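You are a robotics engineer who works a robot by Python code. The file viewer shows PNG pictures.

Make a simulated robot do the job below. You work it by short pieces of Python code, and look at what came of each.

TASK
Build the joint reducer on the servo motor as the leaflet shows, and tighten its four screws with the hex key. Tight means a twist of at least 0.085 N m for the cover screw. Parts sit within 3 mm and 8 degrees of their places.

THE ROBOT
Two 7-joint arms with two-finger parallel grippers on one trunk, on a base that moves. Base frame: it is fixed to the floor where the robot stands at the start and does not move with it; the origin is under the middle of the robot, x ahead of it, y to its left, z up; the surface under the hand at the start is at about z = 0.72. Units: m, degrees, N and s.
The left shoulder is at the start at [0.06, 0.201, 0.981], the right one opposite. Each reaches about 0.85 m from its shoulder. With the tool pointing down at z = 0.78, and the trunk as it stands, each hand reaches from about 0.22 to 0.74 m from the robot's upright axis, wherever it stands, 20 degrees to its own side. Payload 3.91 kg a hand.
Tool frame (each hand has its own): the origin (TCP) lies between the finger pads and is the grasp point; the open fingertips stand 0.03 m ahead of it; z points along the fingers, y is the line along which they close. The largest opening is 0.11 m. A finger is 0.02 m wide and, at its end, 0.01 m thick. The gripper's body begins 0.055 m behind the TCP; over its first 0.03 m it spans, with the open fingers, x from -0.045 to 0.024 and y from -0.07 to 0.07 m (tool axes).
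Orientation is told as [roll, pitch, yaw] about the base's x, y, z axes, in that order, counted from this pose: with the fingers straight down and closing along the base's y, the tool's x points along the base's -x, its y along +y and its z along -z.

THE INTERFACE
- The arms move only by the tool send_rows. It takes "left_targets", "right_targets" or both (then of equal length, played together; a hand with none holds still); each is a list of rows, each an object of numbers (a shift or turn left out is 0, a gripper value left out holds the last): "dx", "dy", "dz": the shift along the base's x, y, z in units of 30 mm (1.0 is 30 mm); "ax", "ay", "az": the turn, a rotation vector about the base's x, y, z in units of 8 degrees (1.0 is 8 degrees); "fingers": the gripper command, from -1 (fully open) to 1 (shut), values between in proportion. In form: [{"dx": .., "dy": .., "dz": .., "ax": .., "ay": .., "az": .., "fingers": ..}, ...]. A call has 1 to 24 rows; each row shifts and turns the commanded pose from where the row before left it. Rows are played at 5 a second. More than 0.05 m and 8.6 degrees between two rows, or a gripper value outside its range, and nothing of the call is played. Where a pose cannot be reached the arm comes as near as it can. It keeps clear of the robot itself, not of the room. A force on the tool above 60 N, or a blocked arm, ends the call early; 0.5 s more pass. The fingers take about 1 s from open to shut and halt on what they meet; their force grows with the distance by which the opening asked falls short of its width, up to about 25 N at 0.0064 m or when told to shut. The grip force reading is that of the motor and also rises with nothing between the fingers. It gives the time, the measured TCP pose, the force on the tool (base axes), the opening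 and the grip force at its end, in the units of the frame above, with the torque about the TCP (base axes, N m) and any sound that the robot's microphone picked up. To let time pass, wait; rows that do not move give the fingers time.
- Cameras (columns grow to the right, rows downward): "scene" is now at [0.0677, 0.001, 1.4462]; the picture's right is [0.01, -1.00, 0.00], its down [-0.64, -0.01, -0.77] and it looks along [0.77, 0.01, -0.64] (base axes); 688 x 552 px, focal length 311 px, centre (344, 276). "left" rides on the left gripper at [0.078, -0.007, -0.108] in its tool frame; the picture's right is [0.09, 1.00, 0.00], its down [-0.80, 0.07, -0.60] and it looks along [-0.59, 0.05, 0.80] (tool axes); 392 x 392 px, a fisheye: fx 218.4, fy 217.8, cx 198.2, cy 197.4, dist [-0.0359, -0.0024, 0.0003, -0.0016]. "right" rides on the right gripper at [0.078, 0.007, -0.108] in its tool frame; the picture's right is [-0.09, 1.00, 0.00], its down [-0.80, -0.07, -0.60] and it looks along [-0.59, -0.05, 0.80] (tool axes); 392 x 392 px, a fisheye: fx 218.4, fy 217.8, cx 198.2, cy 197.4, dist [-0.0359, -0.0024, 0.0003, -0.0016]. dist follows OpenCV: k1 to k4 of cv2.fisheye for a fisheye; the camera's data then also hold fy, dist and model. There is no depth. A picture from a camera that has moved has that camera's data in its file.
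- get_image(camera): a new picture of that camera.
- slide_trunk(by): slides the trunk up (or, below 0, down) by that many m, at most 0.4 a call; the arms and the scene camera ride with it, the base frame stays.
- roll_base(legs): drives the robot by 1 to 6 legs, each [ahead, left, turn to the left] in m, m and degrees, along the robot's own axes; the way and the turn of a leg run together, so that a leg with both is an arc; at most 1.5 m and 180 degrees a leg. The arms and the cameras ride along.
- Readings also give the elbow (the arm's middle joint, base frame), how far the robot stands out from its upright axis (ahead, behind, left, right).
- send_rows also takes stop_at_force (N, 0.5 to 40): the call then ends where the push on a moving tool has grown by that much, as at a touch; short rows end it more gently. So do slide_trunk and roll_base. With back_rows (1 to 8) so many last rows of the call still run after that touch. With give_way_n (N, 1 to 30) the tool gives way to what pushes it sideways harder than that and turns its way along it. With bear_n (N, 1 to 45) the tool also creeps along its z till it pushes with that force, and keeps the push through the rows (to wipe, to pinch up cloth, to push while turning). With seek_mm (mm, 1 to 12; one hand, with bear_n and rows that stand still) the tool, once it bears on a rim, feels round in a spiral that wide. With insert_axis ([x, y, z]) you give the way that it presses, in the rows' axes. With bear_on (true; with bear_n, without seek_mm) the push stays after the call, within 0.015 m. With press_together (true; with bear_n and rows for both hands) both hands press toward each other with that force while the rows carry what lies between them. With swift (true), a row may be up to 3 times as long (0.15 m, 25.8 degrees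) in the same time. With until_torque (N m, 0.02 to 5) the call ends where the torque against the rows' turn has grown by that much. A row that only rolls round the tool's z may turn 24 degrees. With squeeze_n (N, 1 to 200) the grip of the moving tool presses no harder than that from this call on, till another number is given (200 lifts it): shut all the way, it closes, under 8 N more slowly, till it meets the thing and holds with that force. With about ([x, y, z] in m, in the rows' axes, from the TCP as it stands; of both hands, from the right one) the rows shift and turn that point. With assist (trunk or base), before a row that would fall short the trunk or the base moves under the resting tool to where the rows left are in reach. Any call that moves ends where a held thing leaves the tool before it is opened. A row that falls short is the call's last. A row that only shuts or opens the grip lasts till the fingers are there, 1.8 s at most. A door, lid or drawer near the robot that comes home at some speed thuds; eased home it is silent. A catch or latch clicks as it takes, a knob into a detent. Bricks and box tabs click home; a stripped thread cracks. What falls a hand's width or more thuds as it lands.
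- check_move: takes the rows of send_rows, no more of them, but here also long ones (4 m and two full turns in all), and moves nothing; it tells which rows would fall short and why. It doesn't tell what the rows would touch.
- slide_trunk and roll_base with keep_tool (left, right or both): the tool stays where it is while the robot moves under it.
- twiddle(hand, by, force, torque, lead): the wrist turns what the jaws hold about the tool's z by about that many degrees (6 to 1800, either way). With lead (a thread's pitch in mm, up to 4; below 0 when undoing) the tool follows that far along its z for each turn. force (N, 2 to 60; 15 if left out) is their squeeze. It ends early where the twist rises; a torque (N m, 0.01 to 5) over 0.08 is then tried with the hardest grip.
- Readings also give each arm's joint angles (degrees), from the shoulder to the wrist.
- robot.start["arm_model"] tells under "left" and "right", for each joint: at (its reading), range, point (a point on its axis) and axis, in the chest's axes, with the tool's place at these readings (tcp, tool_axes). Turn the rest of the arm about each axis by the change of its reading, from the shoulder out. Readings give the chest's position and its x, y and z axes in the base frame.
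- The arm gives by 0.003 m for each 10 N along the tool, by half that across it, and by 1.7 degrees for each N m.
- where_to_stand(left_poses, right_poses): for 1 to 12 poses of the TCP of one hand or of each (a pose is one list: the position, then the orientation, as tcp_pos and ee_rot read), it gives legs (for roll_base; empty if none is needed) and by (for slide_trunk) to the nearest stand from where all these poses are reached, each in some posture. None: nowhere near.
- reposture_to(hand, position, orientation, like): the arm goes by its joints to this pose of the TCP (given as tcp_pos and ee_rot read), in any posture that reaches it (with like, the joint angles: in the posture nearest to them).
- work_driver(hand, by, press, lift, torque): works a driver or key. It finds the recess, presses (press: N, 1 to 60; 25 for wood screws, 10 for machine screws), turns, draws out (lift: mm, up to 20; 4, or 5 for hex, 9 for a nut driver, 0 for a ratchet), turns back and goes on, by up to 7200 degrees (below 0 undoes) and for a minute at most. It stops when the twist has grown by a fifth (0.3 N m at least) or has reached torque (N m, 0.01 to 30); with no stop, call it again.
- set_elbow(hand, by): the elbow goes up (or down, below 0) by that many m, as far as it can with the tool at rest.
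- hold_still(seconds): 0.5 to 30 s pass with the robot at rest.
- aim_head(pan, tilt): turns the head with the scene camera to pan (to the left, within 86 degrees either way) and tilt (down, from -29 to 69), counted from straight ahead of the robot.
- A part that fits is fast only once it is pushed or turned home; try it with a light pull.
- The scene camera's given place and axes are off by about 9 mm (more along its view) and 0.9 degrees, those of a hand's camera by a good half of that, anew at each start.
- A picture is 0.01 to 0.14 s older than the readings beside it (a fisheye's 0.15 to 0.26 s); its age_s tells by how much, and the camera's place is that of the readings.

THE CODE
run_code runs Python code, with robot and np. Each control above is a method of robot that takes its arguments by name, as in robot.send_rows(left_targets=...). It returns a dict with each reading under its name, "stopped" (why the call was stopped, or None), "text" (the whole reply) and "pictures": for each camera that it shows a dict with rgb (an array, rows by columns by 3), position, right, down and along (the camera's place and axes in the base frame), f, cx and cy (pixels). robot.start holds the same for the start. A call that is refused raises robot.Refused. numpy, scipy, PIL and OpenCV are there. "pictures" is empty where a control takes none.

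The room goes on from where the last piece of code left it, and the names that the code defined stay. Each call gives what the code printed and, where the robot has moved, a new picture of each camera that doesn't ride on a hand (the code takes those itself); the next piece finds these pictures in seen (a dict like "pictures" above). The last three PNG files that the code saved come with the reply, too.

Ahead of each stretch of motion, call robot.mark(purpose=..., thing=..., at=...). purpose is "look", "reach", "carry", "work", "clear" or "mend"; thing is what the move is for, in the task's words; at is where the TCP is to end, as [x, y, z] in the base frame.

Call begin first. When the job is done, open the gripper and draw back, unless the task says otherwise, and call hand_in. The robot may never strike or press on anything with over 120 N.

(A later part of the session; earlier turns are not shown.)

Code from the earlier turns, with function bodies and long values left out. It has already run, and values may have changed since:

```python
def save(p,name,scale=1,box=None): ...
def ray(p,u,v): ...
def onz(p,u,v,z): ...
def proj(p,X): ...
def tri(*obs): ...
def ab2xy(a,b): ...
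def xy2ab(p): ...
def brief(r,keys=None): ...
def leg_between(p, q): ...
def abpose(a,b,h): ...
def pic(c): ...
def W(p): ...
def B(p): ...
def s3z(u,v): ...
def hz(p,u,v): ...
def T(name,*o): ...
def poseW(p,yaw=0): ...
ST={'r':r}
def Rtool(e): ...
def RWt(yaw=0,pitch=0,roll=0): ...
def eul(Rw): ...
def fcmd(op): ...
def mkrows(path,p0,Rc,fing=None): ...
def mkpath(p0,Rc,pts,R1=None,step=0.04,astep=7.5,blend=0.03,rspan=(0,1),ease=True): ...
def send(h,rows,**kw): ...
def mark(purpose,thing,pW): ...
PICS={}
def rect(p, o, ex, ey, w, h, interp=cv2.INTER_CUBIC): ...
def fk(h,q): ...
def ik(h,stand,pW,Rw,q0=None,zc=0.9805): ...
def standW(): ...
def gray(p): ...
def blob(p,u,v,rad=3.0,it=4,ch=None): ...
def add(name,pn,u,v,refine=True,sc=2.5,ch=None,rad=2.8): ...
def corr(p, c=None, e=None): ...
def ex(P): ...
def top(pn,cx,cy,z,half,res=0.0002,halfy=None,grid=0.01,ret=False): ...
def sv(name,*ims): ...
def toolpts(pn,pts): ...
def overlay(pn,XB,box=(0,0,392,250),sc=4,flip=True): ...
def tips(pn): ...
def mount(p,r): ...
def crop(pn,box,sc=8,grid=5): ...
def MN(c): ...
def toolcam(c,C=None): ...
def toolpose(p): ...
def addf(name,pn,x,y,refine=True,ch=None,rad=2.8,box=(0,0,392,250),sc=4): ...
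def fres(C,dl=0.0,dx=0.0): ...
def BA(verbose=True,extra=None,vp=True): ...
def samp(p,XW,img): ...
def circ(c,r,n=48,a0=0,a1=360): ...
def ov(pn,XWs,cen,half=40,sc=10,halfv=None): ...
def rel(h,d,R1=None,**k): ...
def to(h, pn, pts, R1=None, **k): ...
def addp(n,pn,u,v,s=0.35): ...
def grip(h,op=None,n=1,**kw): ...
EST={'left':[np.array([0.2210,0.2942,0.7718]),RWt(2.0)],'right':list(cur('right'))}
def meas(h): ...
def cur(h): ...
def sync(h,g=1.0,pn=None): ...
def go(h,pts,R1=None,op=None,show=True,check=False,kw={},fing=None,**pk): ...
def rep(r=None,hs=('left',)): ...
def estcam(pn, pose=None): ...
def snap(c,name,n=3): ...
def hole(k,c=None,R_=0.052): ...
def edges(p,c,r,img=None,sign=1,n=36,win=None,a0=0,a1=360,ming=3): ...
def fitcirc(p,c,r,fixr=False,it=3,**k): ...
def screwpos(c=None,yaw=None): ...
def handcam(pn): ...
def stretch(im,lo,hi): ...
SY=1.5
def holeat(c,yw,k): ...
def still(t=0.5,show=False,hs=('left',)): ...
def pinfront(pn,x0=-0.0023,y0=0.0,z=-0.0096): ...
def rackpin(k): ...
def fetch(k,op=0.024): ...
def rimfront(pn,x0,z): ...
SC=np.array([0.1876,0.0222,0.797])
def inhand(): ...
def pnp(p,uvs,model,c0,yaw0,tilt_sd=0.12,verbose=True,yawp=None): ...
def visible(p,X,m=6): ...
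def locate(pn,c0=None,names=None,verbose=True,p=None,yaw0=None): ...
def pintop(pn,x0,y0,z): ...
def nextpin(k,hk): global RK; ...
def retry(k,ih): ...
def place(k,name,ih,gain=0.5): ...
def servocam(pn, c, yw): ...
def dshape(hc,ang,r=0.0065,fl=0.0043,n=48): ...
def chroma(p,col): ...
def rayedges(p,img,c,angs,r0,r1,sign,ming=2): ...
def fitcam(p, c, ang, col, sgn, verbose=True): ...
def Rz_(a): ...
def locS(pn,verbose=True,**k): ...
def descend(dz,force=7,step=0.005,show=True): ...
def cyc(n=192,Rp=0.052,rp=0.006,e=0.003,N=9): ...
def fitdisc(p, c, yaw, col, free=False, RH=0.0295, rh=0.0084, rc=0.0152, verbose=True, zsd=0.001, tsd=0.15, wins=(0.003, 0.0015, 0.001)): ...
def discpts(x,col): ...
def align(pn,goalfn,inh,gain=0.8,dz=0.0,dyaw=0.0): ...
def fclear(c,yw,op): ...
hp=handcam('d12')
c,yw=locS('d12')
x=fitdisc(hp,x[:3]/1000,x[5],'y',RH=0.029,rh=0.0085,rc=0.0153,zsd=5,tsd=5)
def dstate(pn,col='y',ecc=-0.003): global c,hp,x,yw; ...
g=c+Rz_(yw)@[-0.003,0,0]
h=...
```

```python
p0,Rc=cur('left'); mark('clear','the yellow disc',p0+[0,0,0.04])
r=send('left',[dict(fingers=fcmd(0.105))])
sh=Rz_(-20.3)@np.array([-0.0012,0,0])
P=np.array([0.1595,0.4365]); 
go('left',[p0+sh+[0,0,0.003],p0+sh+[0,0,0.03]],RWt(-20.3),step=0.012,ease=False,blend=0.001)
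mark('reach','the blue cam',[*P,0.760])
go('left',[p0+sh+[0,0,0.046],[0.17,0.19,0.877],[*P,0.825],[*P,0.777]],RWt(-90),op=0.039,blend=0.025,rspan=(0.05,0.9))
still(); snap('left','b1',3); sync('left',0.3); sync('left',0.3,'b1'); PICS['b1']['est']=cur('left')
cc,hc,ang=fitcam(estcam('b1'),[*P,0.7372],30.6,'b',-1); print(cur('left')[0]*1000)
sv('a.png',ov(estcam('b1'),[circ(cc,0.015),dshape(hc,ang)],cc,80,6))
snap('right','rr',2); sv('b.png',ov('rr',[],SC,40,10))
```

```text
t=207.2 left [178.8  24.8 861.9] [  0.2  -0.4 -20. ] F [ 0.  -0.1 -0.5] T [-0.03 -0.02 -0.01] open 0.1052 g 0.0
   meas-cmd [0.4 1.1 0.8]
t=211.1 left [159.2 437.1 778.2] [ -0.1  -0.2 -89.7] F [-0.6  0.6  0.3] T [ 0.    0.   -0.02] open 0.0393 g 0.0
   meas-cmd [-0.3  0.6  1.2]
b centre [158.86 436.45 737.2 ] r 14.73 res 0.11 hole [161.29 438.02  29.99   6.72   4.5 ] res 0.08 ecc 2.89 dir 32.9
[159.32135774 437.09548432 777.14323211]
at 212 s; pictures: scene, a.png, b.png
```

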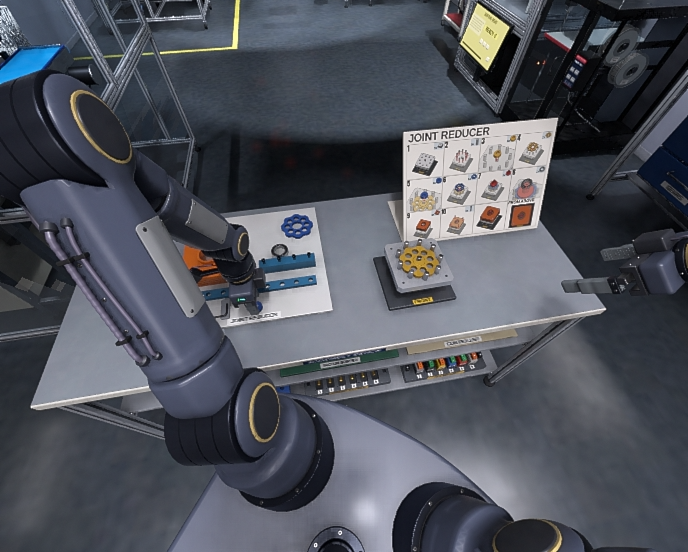

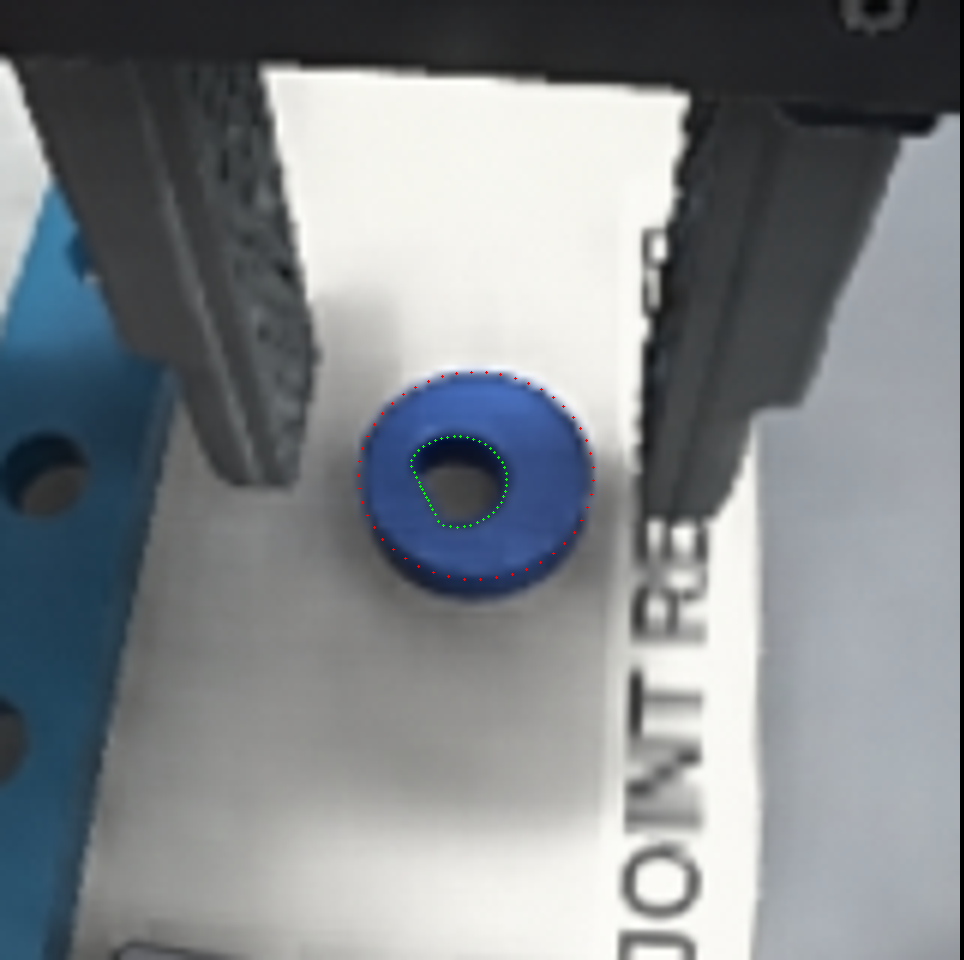

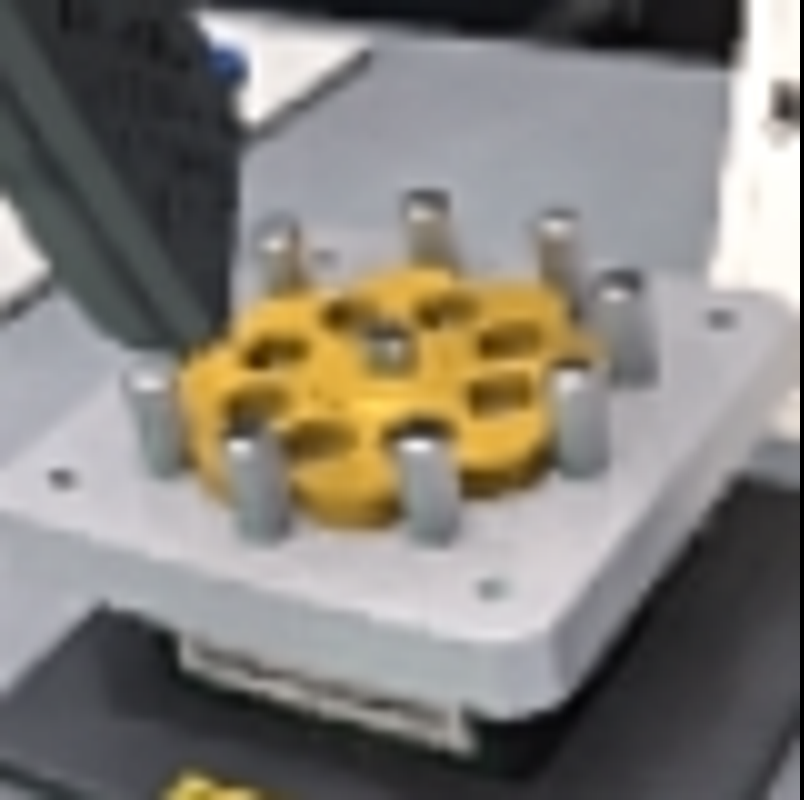

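```python
go('left',[0.1590,0.4366,0.7612],step=0.008)
grip('left'); still(); snap('left','b2',4); hp=handcam('b2')
res=[fitcam(hp,[0,0,z],120.5,'b',-1) for z in (-0.023,-0.0245)]
sv('a.png',ov(hp,[circ(res[0][0],0.015),dshape(res[0][1],res[0][2])],res[0][0],45,10))
print(toolpose('b2')[0]*1000)
```

```text
t=212.9 left [158.7 435.3 760.9] [ -0.1  -0.2 -89.7] F [ 1.5 -0.6  0.2] T [-0.02  0.04  0.02] open 0.0393 g 0.2
   meas-cmd [-0.3 -1.3 -0.3]
t=213.6 left [158.5 435.1 761.4] [ -0.2  -0.1 -89.7] F [ 0.7 -0.3  0.2] T [ 0.02  0.03 -0.01] open 0.0294 g 25.2
b centre [ -1.15  -0.12 -23.  ] r 14.49 res 0.07 hole [ -2.44   2.1  122.04   6.55   4.49] res 0.08 ecc 2.57 dir 120.3
b centre [-3.00e-01 -2.00e-02 -2.45e+01] r 14.65 res 0.07 hole [ -1.62   2.22 122.06   6.63   4.54] res 0.08 ecc 2.60 dir 120.3
[158.42426996 436.47199843 761.32562085]
at 214 s; pictures: scene, a.png
```

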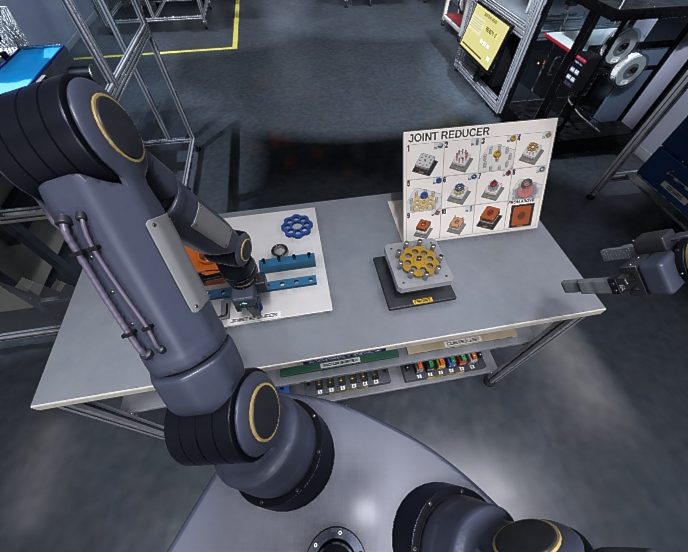

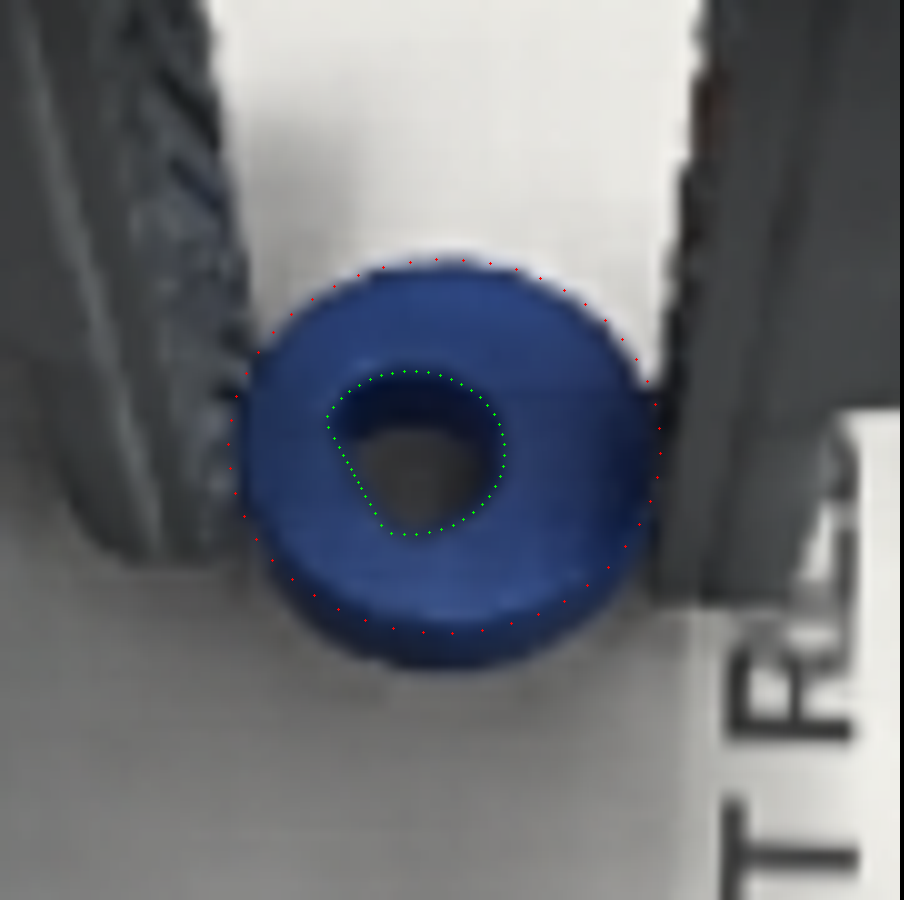

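```python
ihc=np.array([-0.00185,0.0024,-0.0326]); yw_=60.8
t=SC+[0,0,0.018]-Rz_(yw_)@ihc; p0=cur('left')[0]
mark('carry','the blue cam',t-[0,0,0.009])
go('left',[[p0[0],p0[1],0.82],[0.18,0.17,0.877],[t[0],t[1],0.877],t+[0,0,0.005]],RWt(yw_),blend=0.025,rspan=(0.06,0.93))
still(); snap('left','b3',3); c,yw=locS('b3'); print('shaft in hand',c*1000,yw)
hp=handcam('b3'); cc,hc,ang=fitcam(hp,[0,0,-0.0242],120.7,'b',-1)
sv('a.png',ov(hp,[circ(cc,0.015),np.vstack([circ(holeat(c,yw,k)+[0,0,0.024],0.0048,24) for k in range(9)]),circ(c+[0,0,0.018],0.006)],c,120,6,85))
```

```text
t=220.6 left [190.7  23.6 851.4] [ 0.4 -0.3 60.6] F [ 0.3 -0.8 -0.2] T [-0.    0.01 -0.03] open 0.0294 g 24.9
   meas-cmd [ 0.1  0.9 -1.2]
pnp [ -1.95   2.41 -56.14  -0.35  -0.11 -59.07] max res px 0.17 ['sFL', 'sFR', 'sBR']
shaft in hand [ -1.95106654   2.41055447 -56.13793308] -59.0709521038917
b centre [ -0.24   0.07 -24.2 ] r 14.73 res 0.11 hole [ -2.07   2.99 121.29   6.65   3.67] res 0.17 ecc 3.45 dir 122.1
at 221 s; pictures: scene, a.png
```

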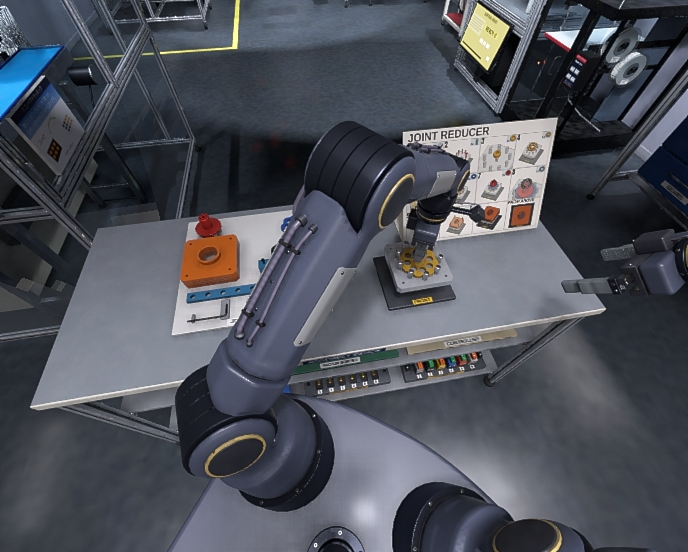

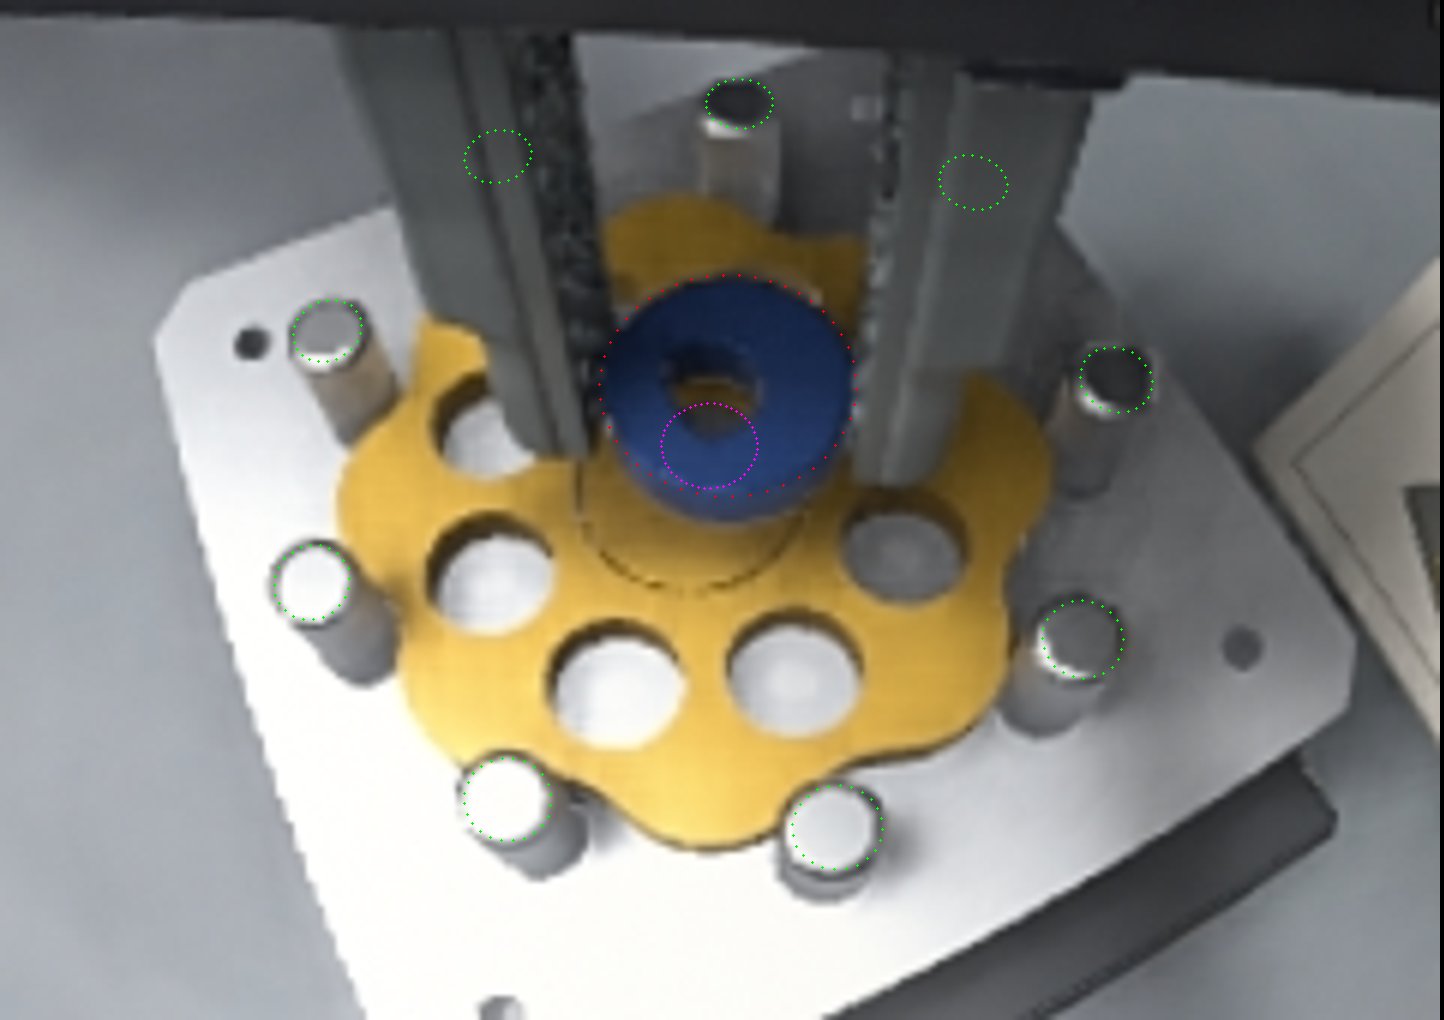

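```python
descend(0.021,force=6,step=0.004)
snap('left','b4',2); c,yw=locS('b4'); print('shaft in hand',c*1000,yw)
if c[2]<-0.045:
    r=robot.send_rows(left_targets=[{}]*4,bear_n=6,seek_mm=1.5); ST['r']=r; rep(r); sync('left'); snap('left','b4',2); c,yw=locS('b4'); print('shaft in hand',c*1000,yw)
hp=handcam('b4')
sv('a.png',ov(hp,[],c,90,8,65))
```

```text
STOPPED: stopped in row 6 (left hand): the force on the tool changed by as much as was asked; the commanded pose now lies on the row's line, as far along as the tool got
t=222.9 left [191.1  22.3 839. ] [ 0.3 -0.3 60.7] F [ 0.6 -0.3  0.4] T [ 0.01 -0.05 -0.02] open 0.0294 g 24.8
  >> stopped in row 6 (left hand): the force on the tool changed by as much as was asked; the commanded pose now lies on the row's line, as far along as the tool got
pnp [ -1.19   2.5  -42.81  -0.39  -0.11 -59.15] max res px 0.13 ['sFL', 'sFR', 'sBR']
shaft in hand [ -1.18593868   2.49821209 -42.80571537] -59.14590439873942
at 223 s; pictures: scene, a.png
```

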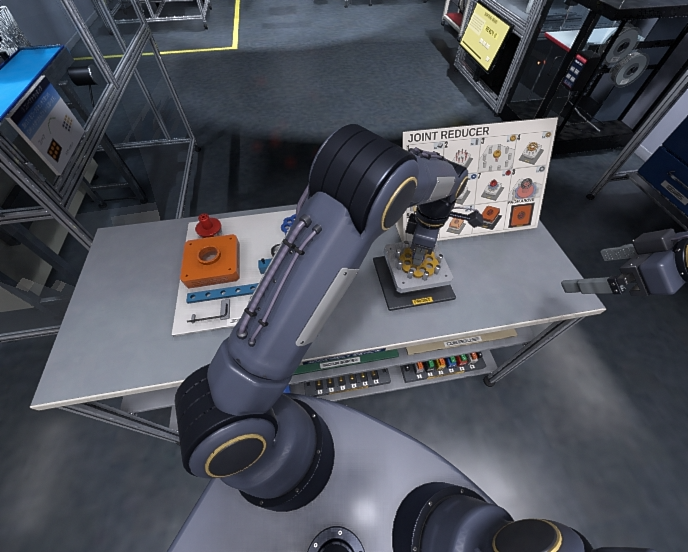

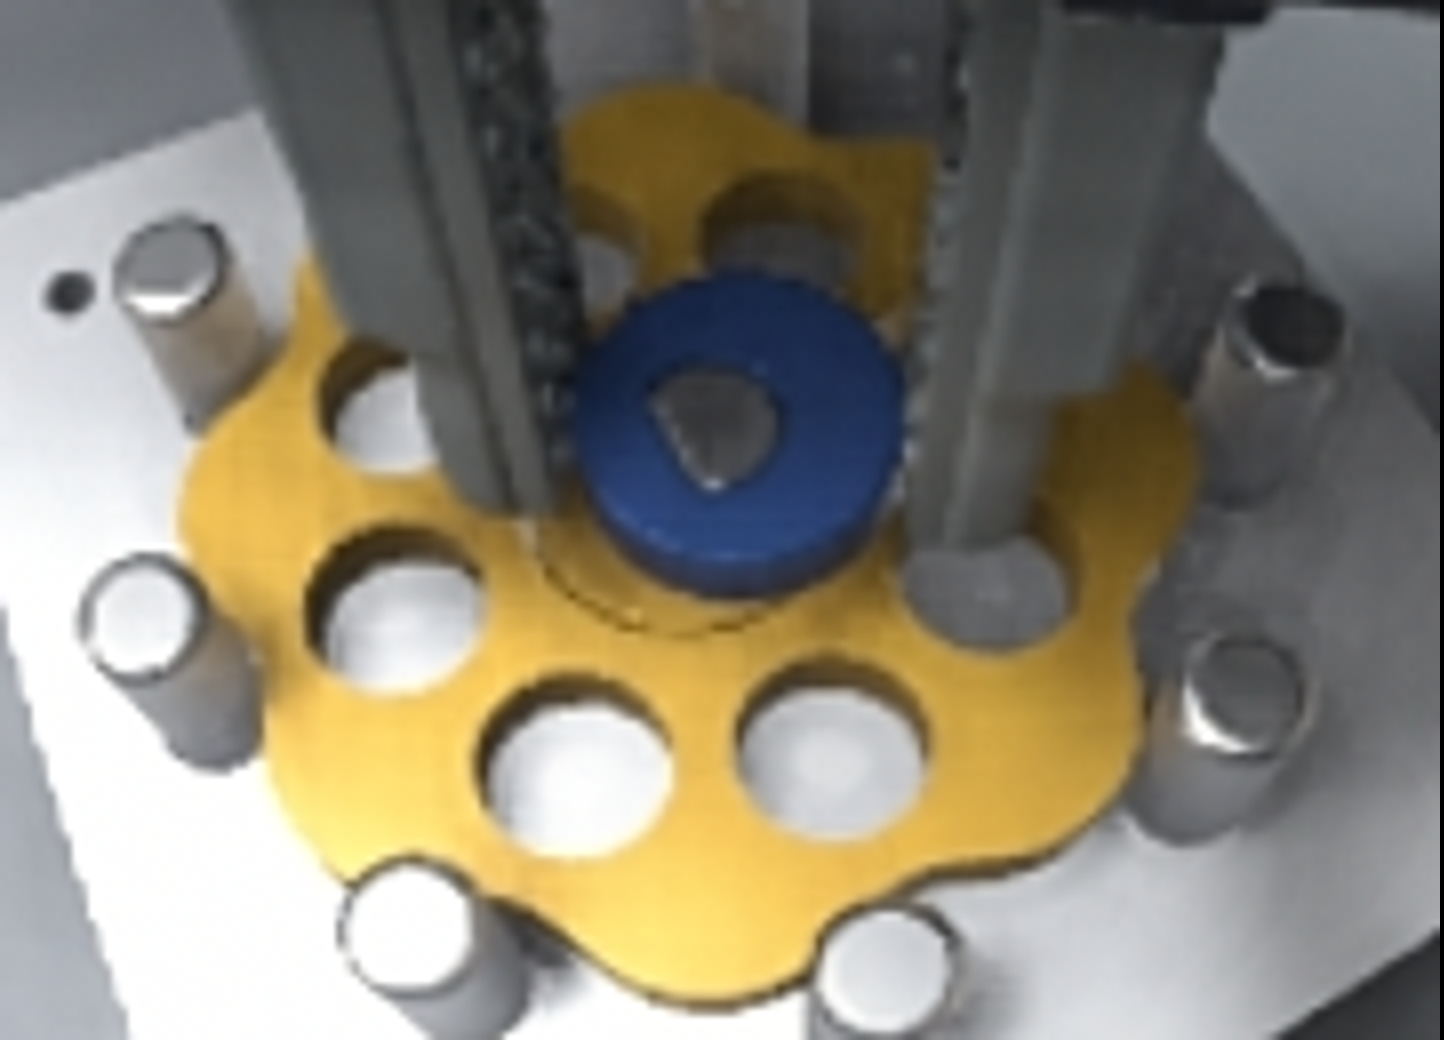

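```python
EST['left'][1]=RWt(60.65,-0.3,0.35)
p0=cur('left')[0]; mark('clear','the blue cam',p0+[0,0,0.03])
r=send('left',[dict(fingers=fcmd(0.038))])
D=np.array([0.4215,0.3145,0.737]); yw_=1.2
t=D-Rz_(yw_)@np.array([-0.0058,0,0]); mark('reach','the blue disc',[t[0],t[1],0.762])
go('left',[[p0[0],p0[1],0.875],[0.28,0.15,0.875],[t[0],t[1],0.83],[t[0],t[1],0.781]],RWt(yw_),fing=lambda q:fcmd(0.038 if q[2]<0.865 and q[1]<0.1 else 0.108),blend=0.025,rspan=(0.08,0.9))
still(); snap('left','e1',3); sync('left',0.3); sync('left',0.3,'e1'); PICS['e1']['est']=cur('left')
hp=handcam('e1'); x=fitdisc(hp,[-0.0058,0,0.737-cur('left')[0][2]],0,'b',RH=0.029,rh=0.0085,rc=0.0153,zsd=5,wins=(0.004,0.003,0.0015,0.001))
sv('a.png',ov(hp,discpts(x,'b'),x[:3]/1000,100,7,70))
```

```text
t=227.3 left [427.2 313.6 781.4] [-0.1  0.   1.5] F [ 0.4  1.  -0.4] T [-0.02  0.03 -0.01] open 0.108 g 0.1
   meas-cmd [-0.1 -1.   0.4]
disc [-4.380e+00  1.100e+00 -4.305e+01 -2.000e-02 -1.000e-02 -8.700e-01
  2.900e+01  8.460e+00  1.533e+01] n 322 res 0.09
at 228 s; pictures: scene, a.png
```

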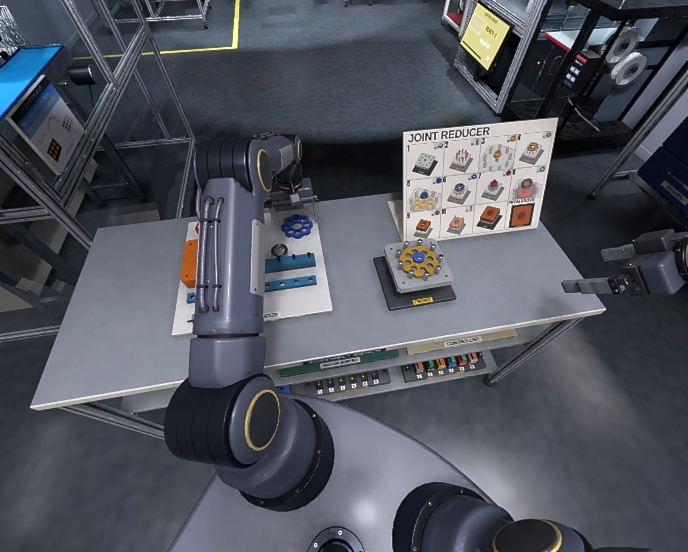

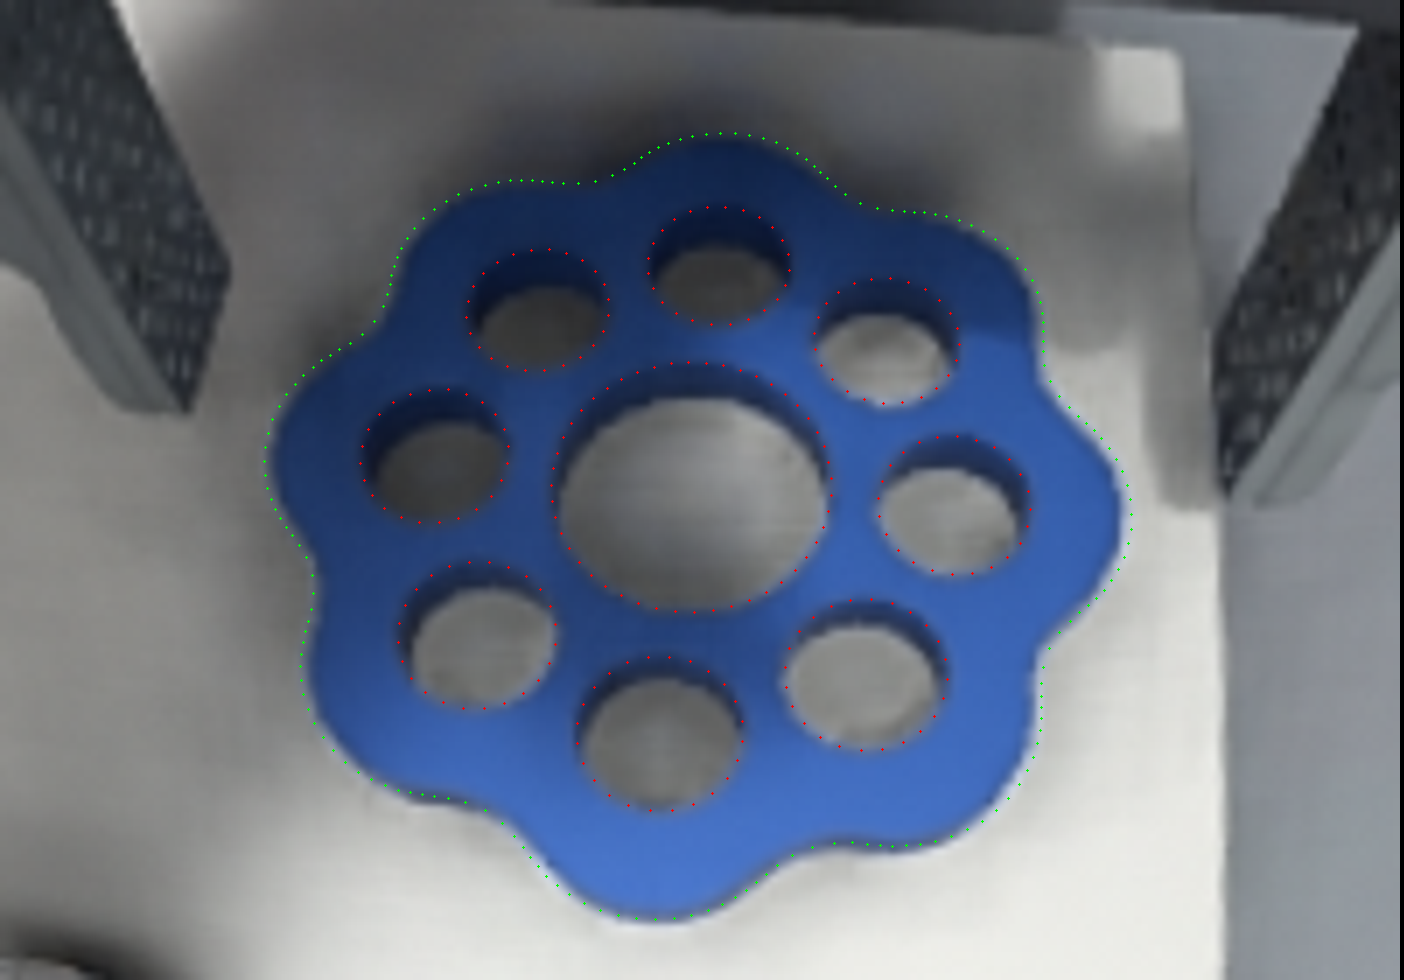

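```python
align('e1',x[:3]/1000,np.array([-0.0058,0,0]),0.85,x[2]/1000+0.0242,x[5])
still(); snap('left','e2',2); hp=handcam('e2'); x=fitdisc(hp,[-0.0058,0,-0.0245],0,'b',RH=0.029,rh=0.0085,rc=0.0153,zsd=5); rep()
if abs(x[0]+5.8)>0.8 or x[2]<-26.2:
    align('e2',x[:3]/1000,np.array([-0.0058,0,0]),0.7,min(0,x[2]/1000+0.025),x[5])
grip('left'); still(); snap('left','e3',2); hp=handcam('e3'); x=fitdisc(hp,[-0.0058,0,-0.0245],0,'b',RH=0.029,rh=0.0085,rc=0.0153,zsd=5)
assert abs(x[0]+5.8)<1.2 and ST['r']['left_opening']>0.094
yw_=SY-x[5]; ihd=x[:3]/1000-[0,0,0.009]
tc=SC+Rz_(SY)@[0.003,0,0.024]; t=tc-Rz_(yw_)@ihd; p0=cur('left')[0]
mark('carry','the blue disc',t-[0,0,0.015])
go('left',[[p0[0],p0[1],0.835],[0.29,0.17,0.878],[t[0],t[1],0.878],t+[0,0,0.004]],RWt(yw_),blend=0.025)
still(); dstate('e4','b',0.003)
sv('a.png',ov(hp,discpts(x,'b')+[np.vstack([circ(holeat(c,yw,k)+[0,0,0.024],0.006,24) for k in range(9)])],c,130,6,90))
```

```text
disc [ -5.39   0.66 -23.83  -0.03  -0.     0.09  29.     8.49  15.33] n 323 res 0.10
t=228.8 left [428.5 313.5 762.5] [0.2 0.1 0.4] F [ 0.7 -0.2  0.1] T [ 0.02 -0.    0.01] open 0.108 g 0.2
t=230.1 left [428.3 313.6 762.7] [0.3 0.2 0.4] F [0.7 0.6 0.8] T [ 0.14 -0.07 -0.01] open 0.096 g 24.8
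disc [-5.140e+00  2.000e-02 -2.383e+01 -5.000e-02 -4.000e-02  1.600e-01
  2.900e+01  8.500e+00  1.532e+01] n 321 res 0.11
t=233.7 left [194.3  22.5 855.2] [-0.2  0.2  1. ] F [ 0.2  0.4 -1.9] T [-0.01 -0.   -0.01] open 0.096 g 25.0
   meas-cmd [-1.4  0.1 -2.6]
disc [ -5.     0.07 -24.11  -0.32  -0.2    0.07  29.     8.44  15.38] n 313 res 0.10
disc top over plate 35.8 err [2.53 0.94] yaw 0.36 [(2, np.float64(-1.9)), (6, np.float64(4.3)), (7, np.float64(-1.1))]
at 234 s; pictures: scene, a.png
```

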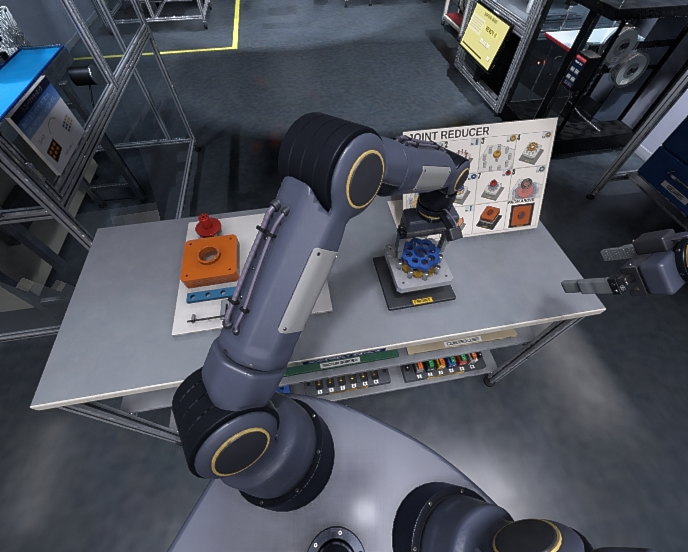

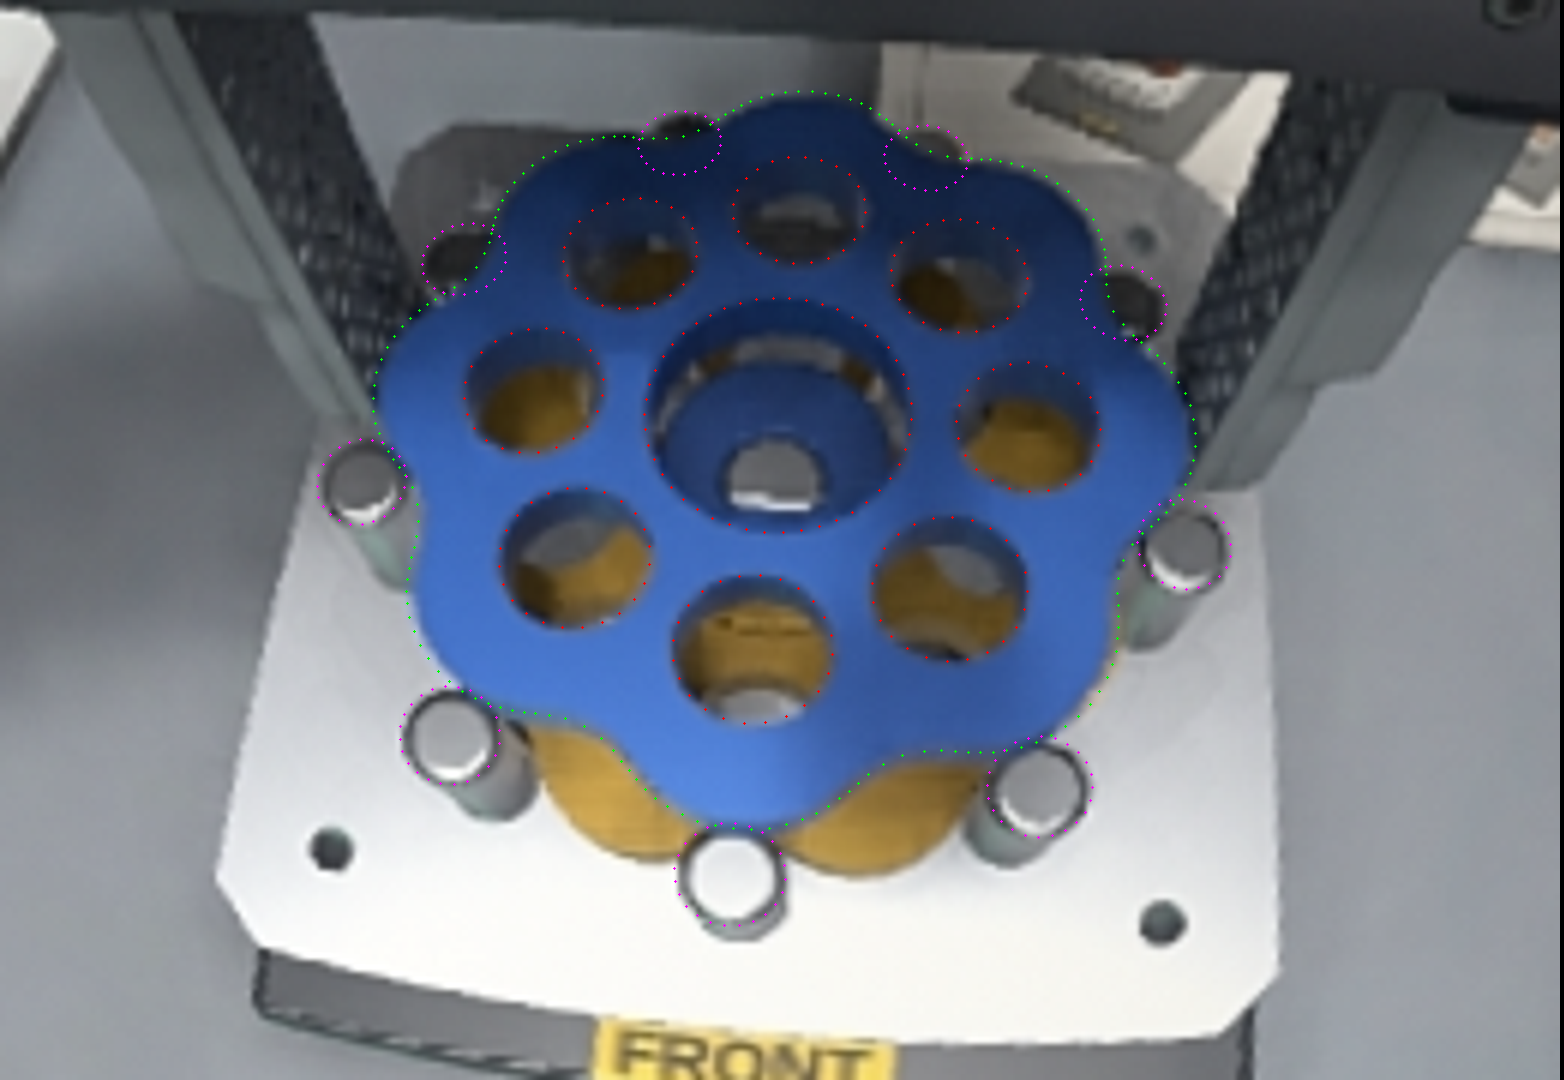

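```python
g=c+Rz_(yw)@[0.003,0,0]
align('e4',g,x[:3]/1000,0.8,-0.0012,yw-x[5])
still(); dstate('e5','b',0.003)
g=c+Rz_(yw)@[0.003,0,0]
if np.linalg.norm((g*1000-x[:3])[:2])>0.6: align('e5',g,x[:3]/1000,0.7,-0.0005)
descend(0.022,force=5,step=0.003)
h=dstate('e6','b',0.003)
if 24<h<28.5:
    r=robot.send_rows(left_targets=[{}]*4,bear_n=6,seek_mm=1.5); ST['r']=r; rep(r); sync('left'); h=dstate('e7','b',0.003)
sv('a.png',ov(hp,[],c,130,6,90))
```

```text
disc [ -4.98   0.09 -24.14  -0.44  -0.32   0.11  29.     8.45  15.36] n 312 res 0.09
disc top over plate 34.7 err [-0.17 -1.27] yaw -0.18 [(2, np.float64(1.2)), (3, np.float64(2.0)), (6, np.float64(2.9)), (7, np.float64(1.1))]
STOPPED: stopped in row 5 (left hand): the force on the tool changed by as much as was asked; the commanded pose now lies on the row's line, as far along as the tool got
t=237.7 left [197.   22.  847.8] [-0.1  0.2  1.7] F [-0.2  0.4 -1. ] T [-0.01  0.02  0.03] open 0.096 g 24.8
  >> stopped in row 5 (left hand): the force on the tool changed by as much as was asked; the commanded pose now lies on the row's line, as far along as the tool got
disc [ -4.9    0.08 -24.14  -0.4    0.82   0.05  29.     8.48  15.37] n 300 res 0.07
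disc top over plate 27.1 err [-1.31  0.38] yaw -0.15 [(2, np.float64(2.3)), (3, np.float64(1.5)), (6, np.float64(1.3)), (7, np.float64(2.1))]
STOPPED: stopped in row 4 (left hand): it sank and bears again, or is held from two sides; the commanded pose is now the measured one
t=241.9 left [194.4  22.8 839.1] [ 0.4 -0.5  1.7] F [-0.1 -0.3 -2.4] T [ 0.01 -0.04 -0.03] open 0.096 g 24.6
  >> the left tool went since the first touch: [0.002, -0.0007, -0.0086] | stopped in row 4 (left hand): it sank and bears again, or is held from two sides; the commanded pose is now the measured one
disc [ -5.07   0.07 -23.84  -0.38   0.52   0.05  29.     8.44  15.86] n 317 res 0.09
disc top over plate 17.9 err [ 0.17 -0.38] yaw -0.11 [(2, np.float64(1.0)), (3, np.float64(2.4)), (6, np.float64(2.7)), (7, np.float64(0.9))]
at 242 s; pictures: scene, a.png
```

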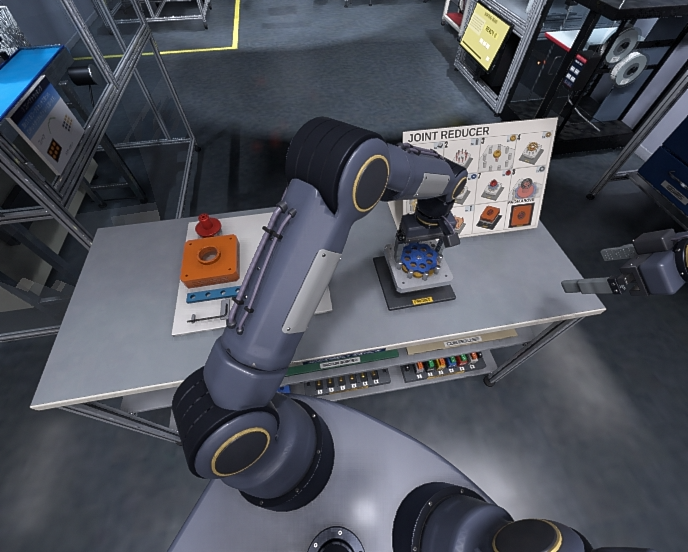

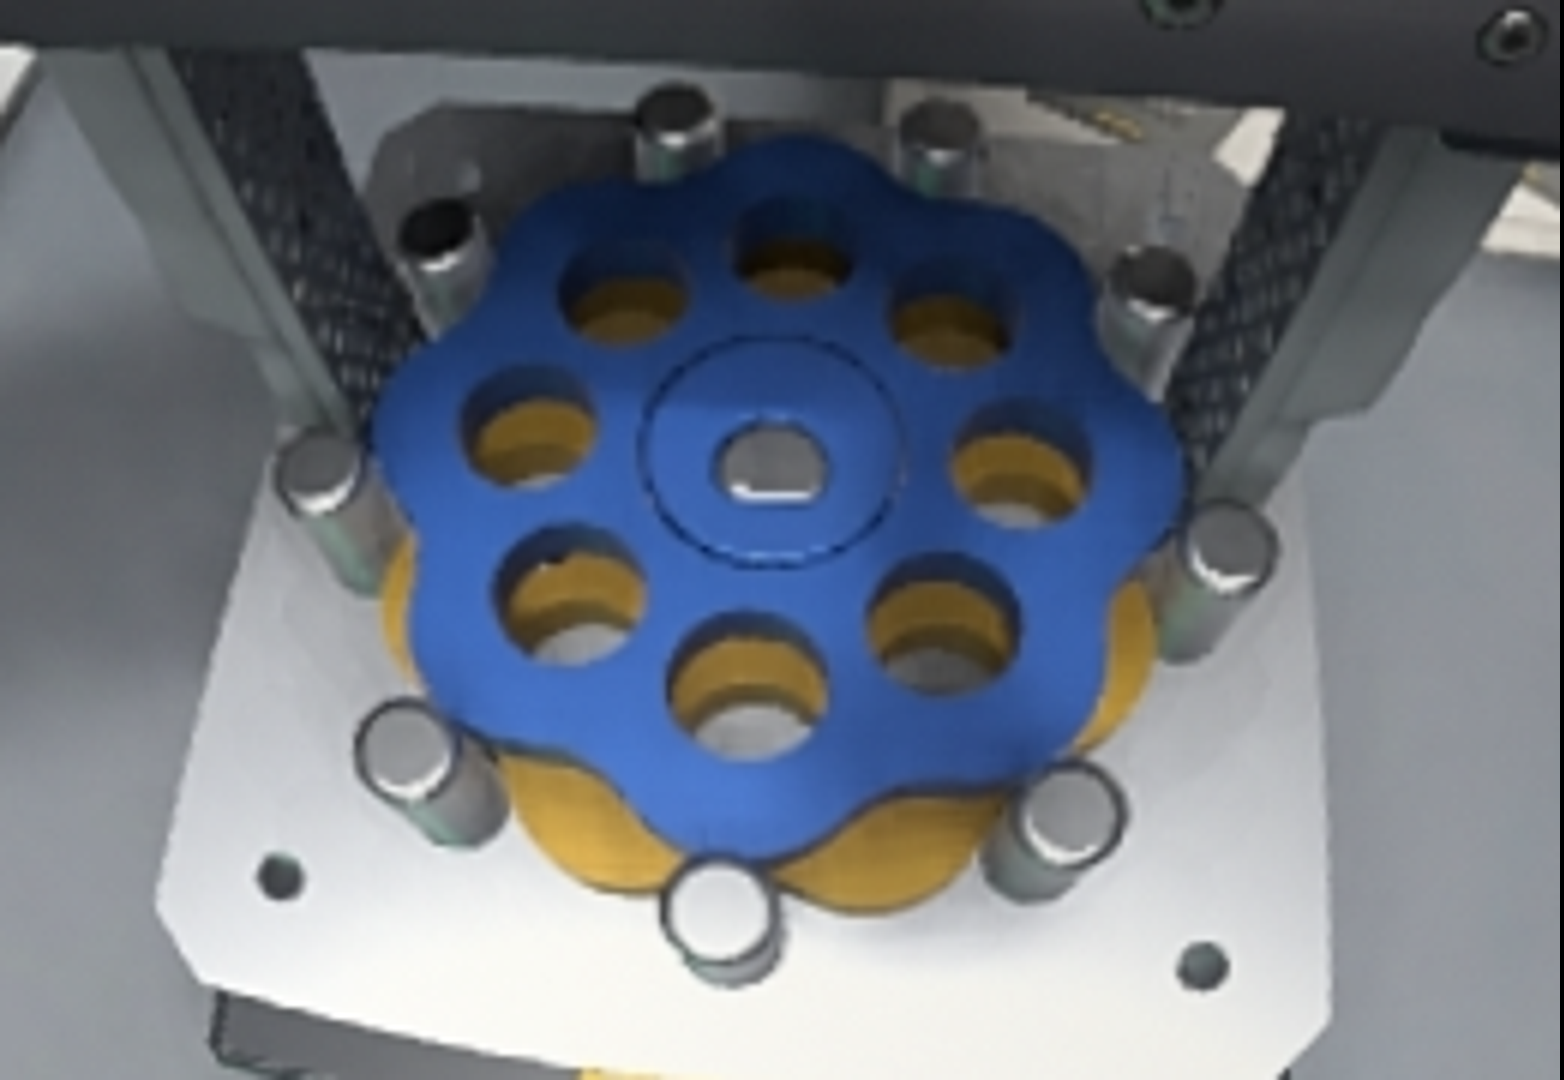

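```python
sv('a.png',crop('d1',(315,110,392,215),9),crop('d2',(315,130,392,235),9))
pp=[estcam('d1'),estcam('d2'),corr(PICS['l5']),corr(PICS['r0'])]
sv('b.png',*[top(p,0.445,0.565,z,0.055,0.0002) for p,z in ((pp[0],0.728),(pp[0],0.752),(pp[2],0.750))])
```

```text
at 242 s; pictures: a.png, b.png
```

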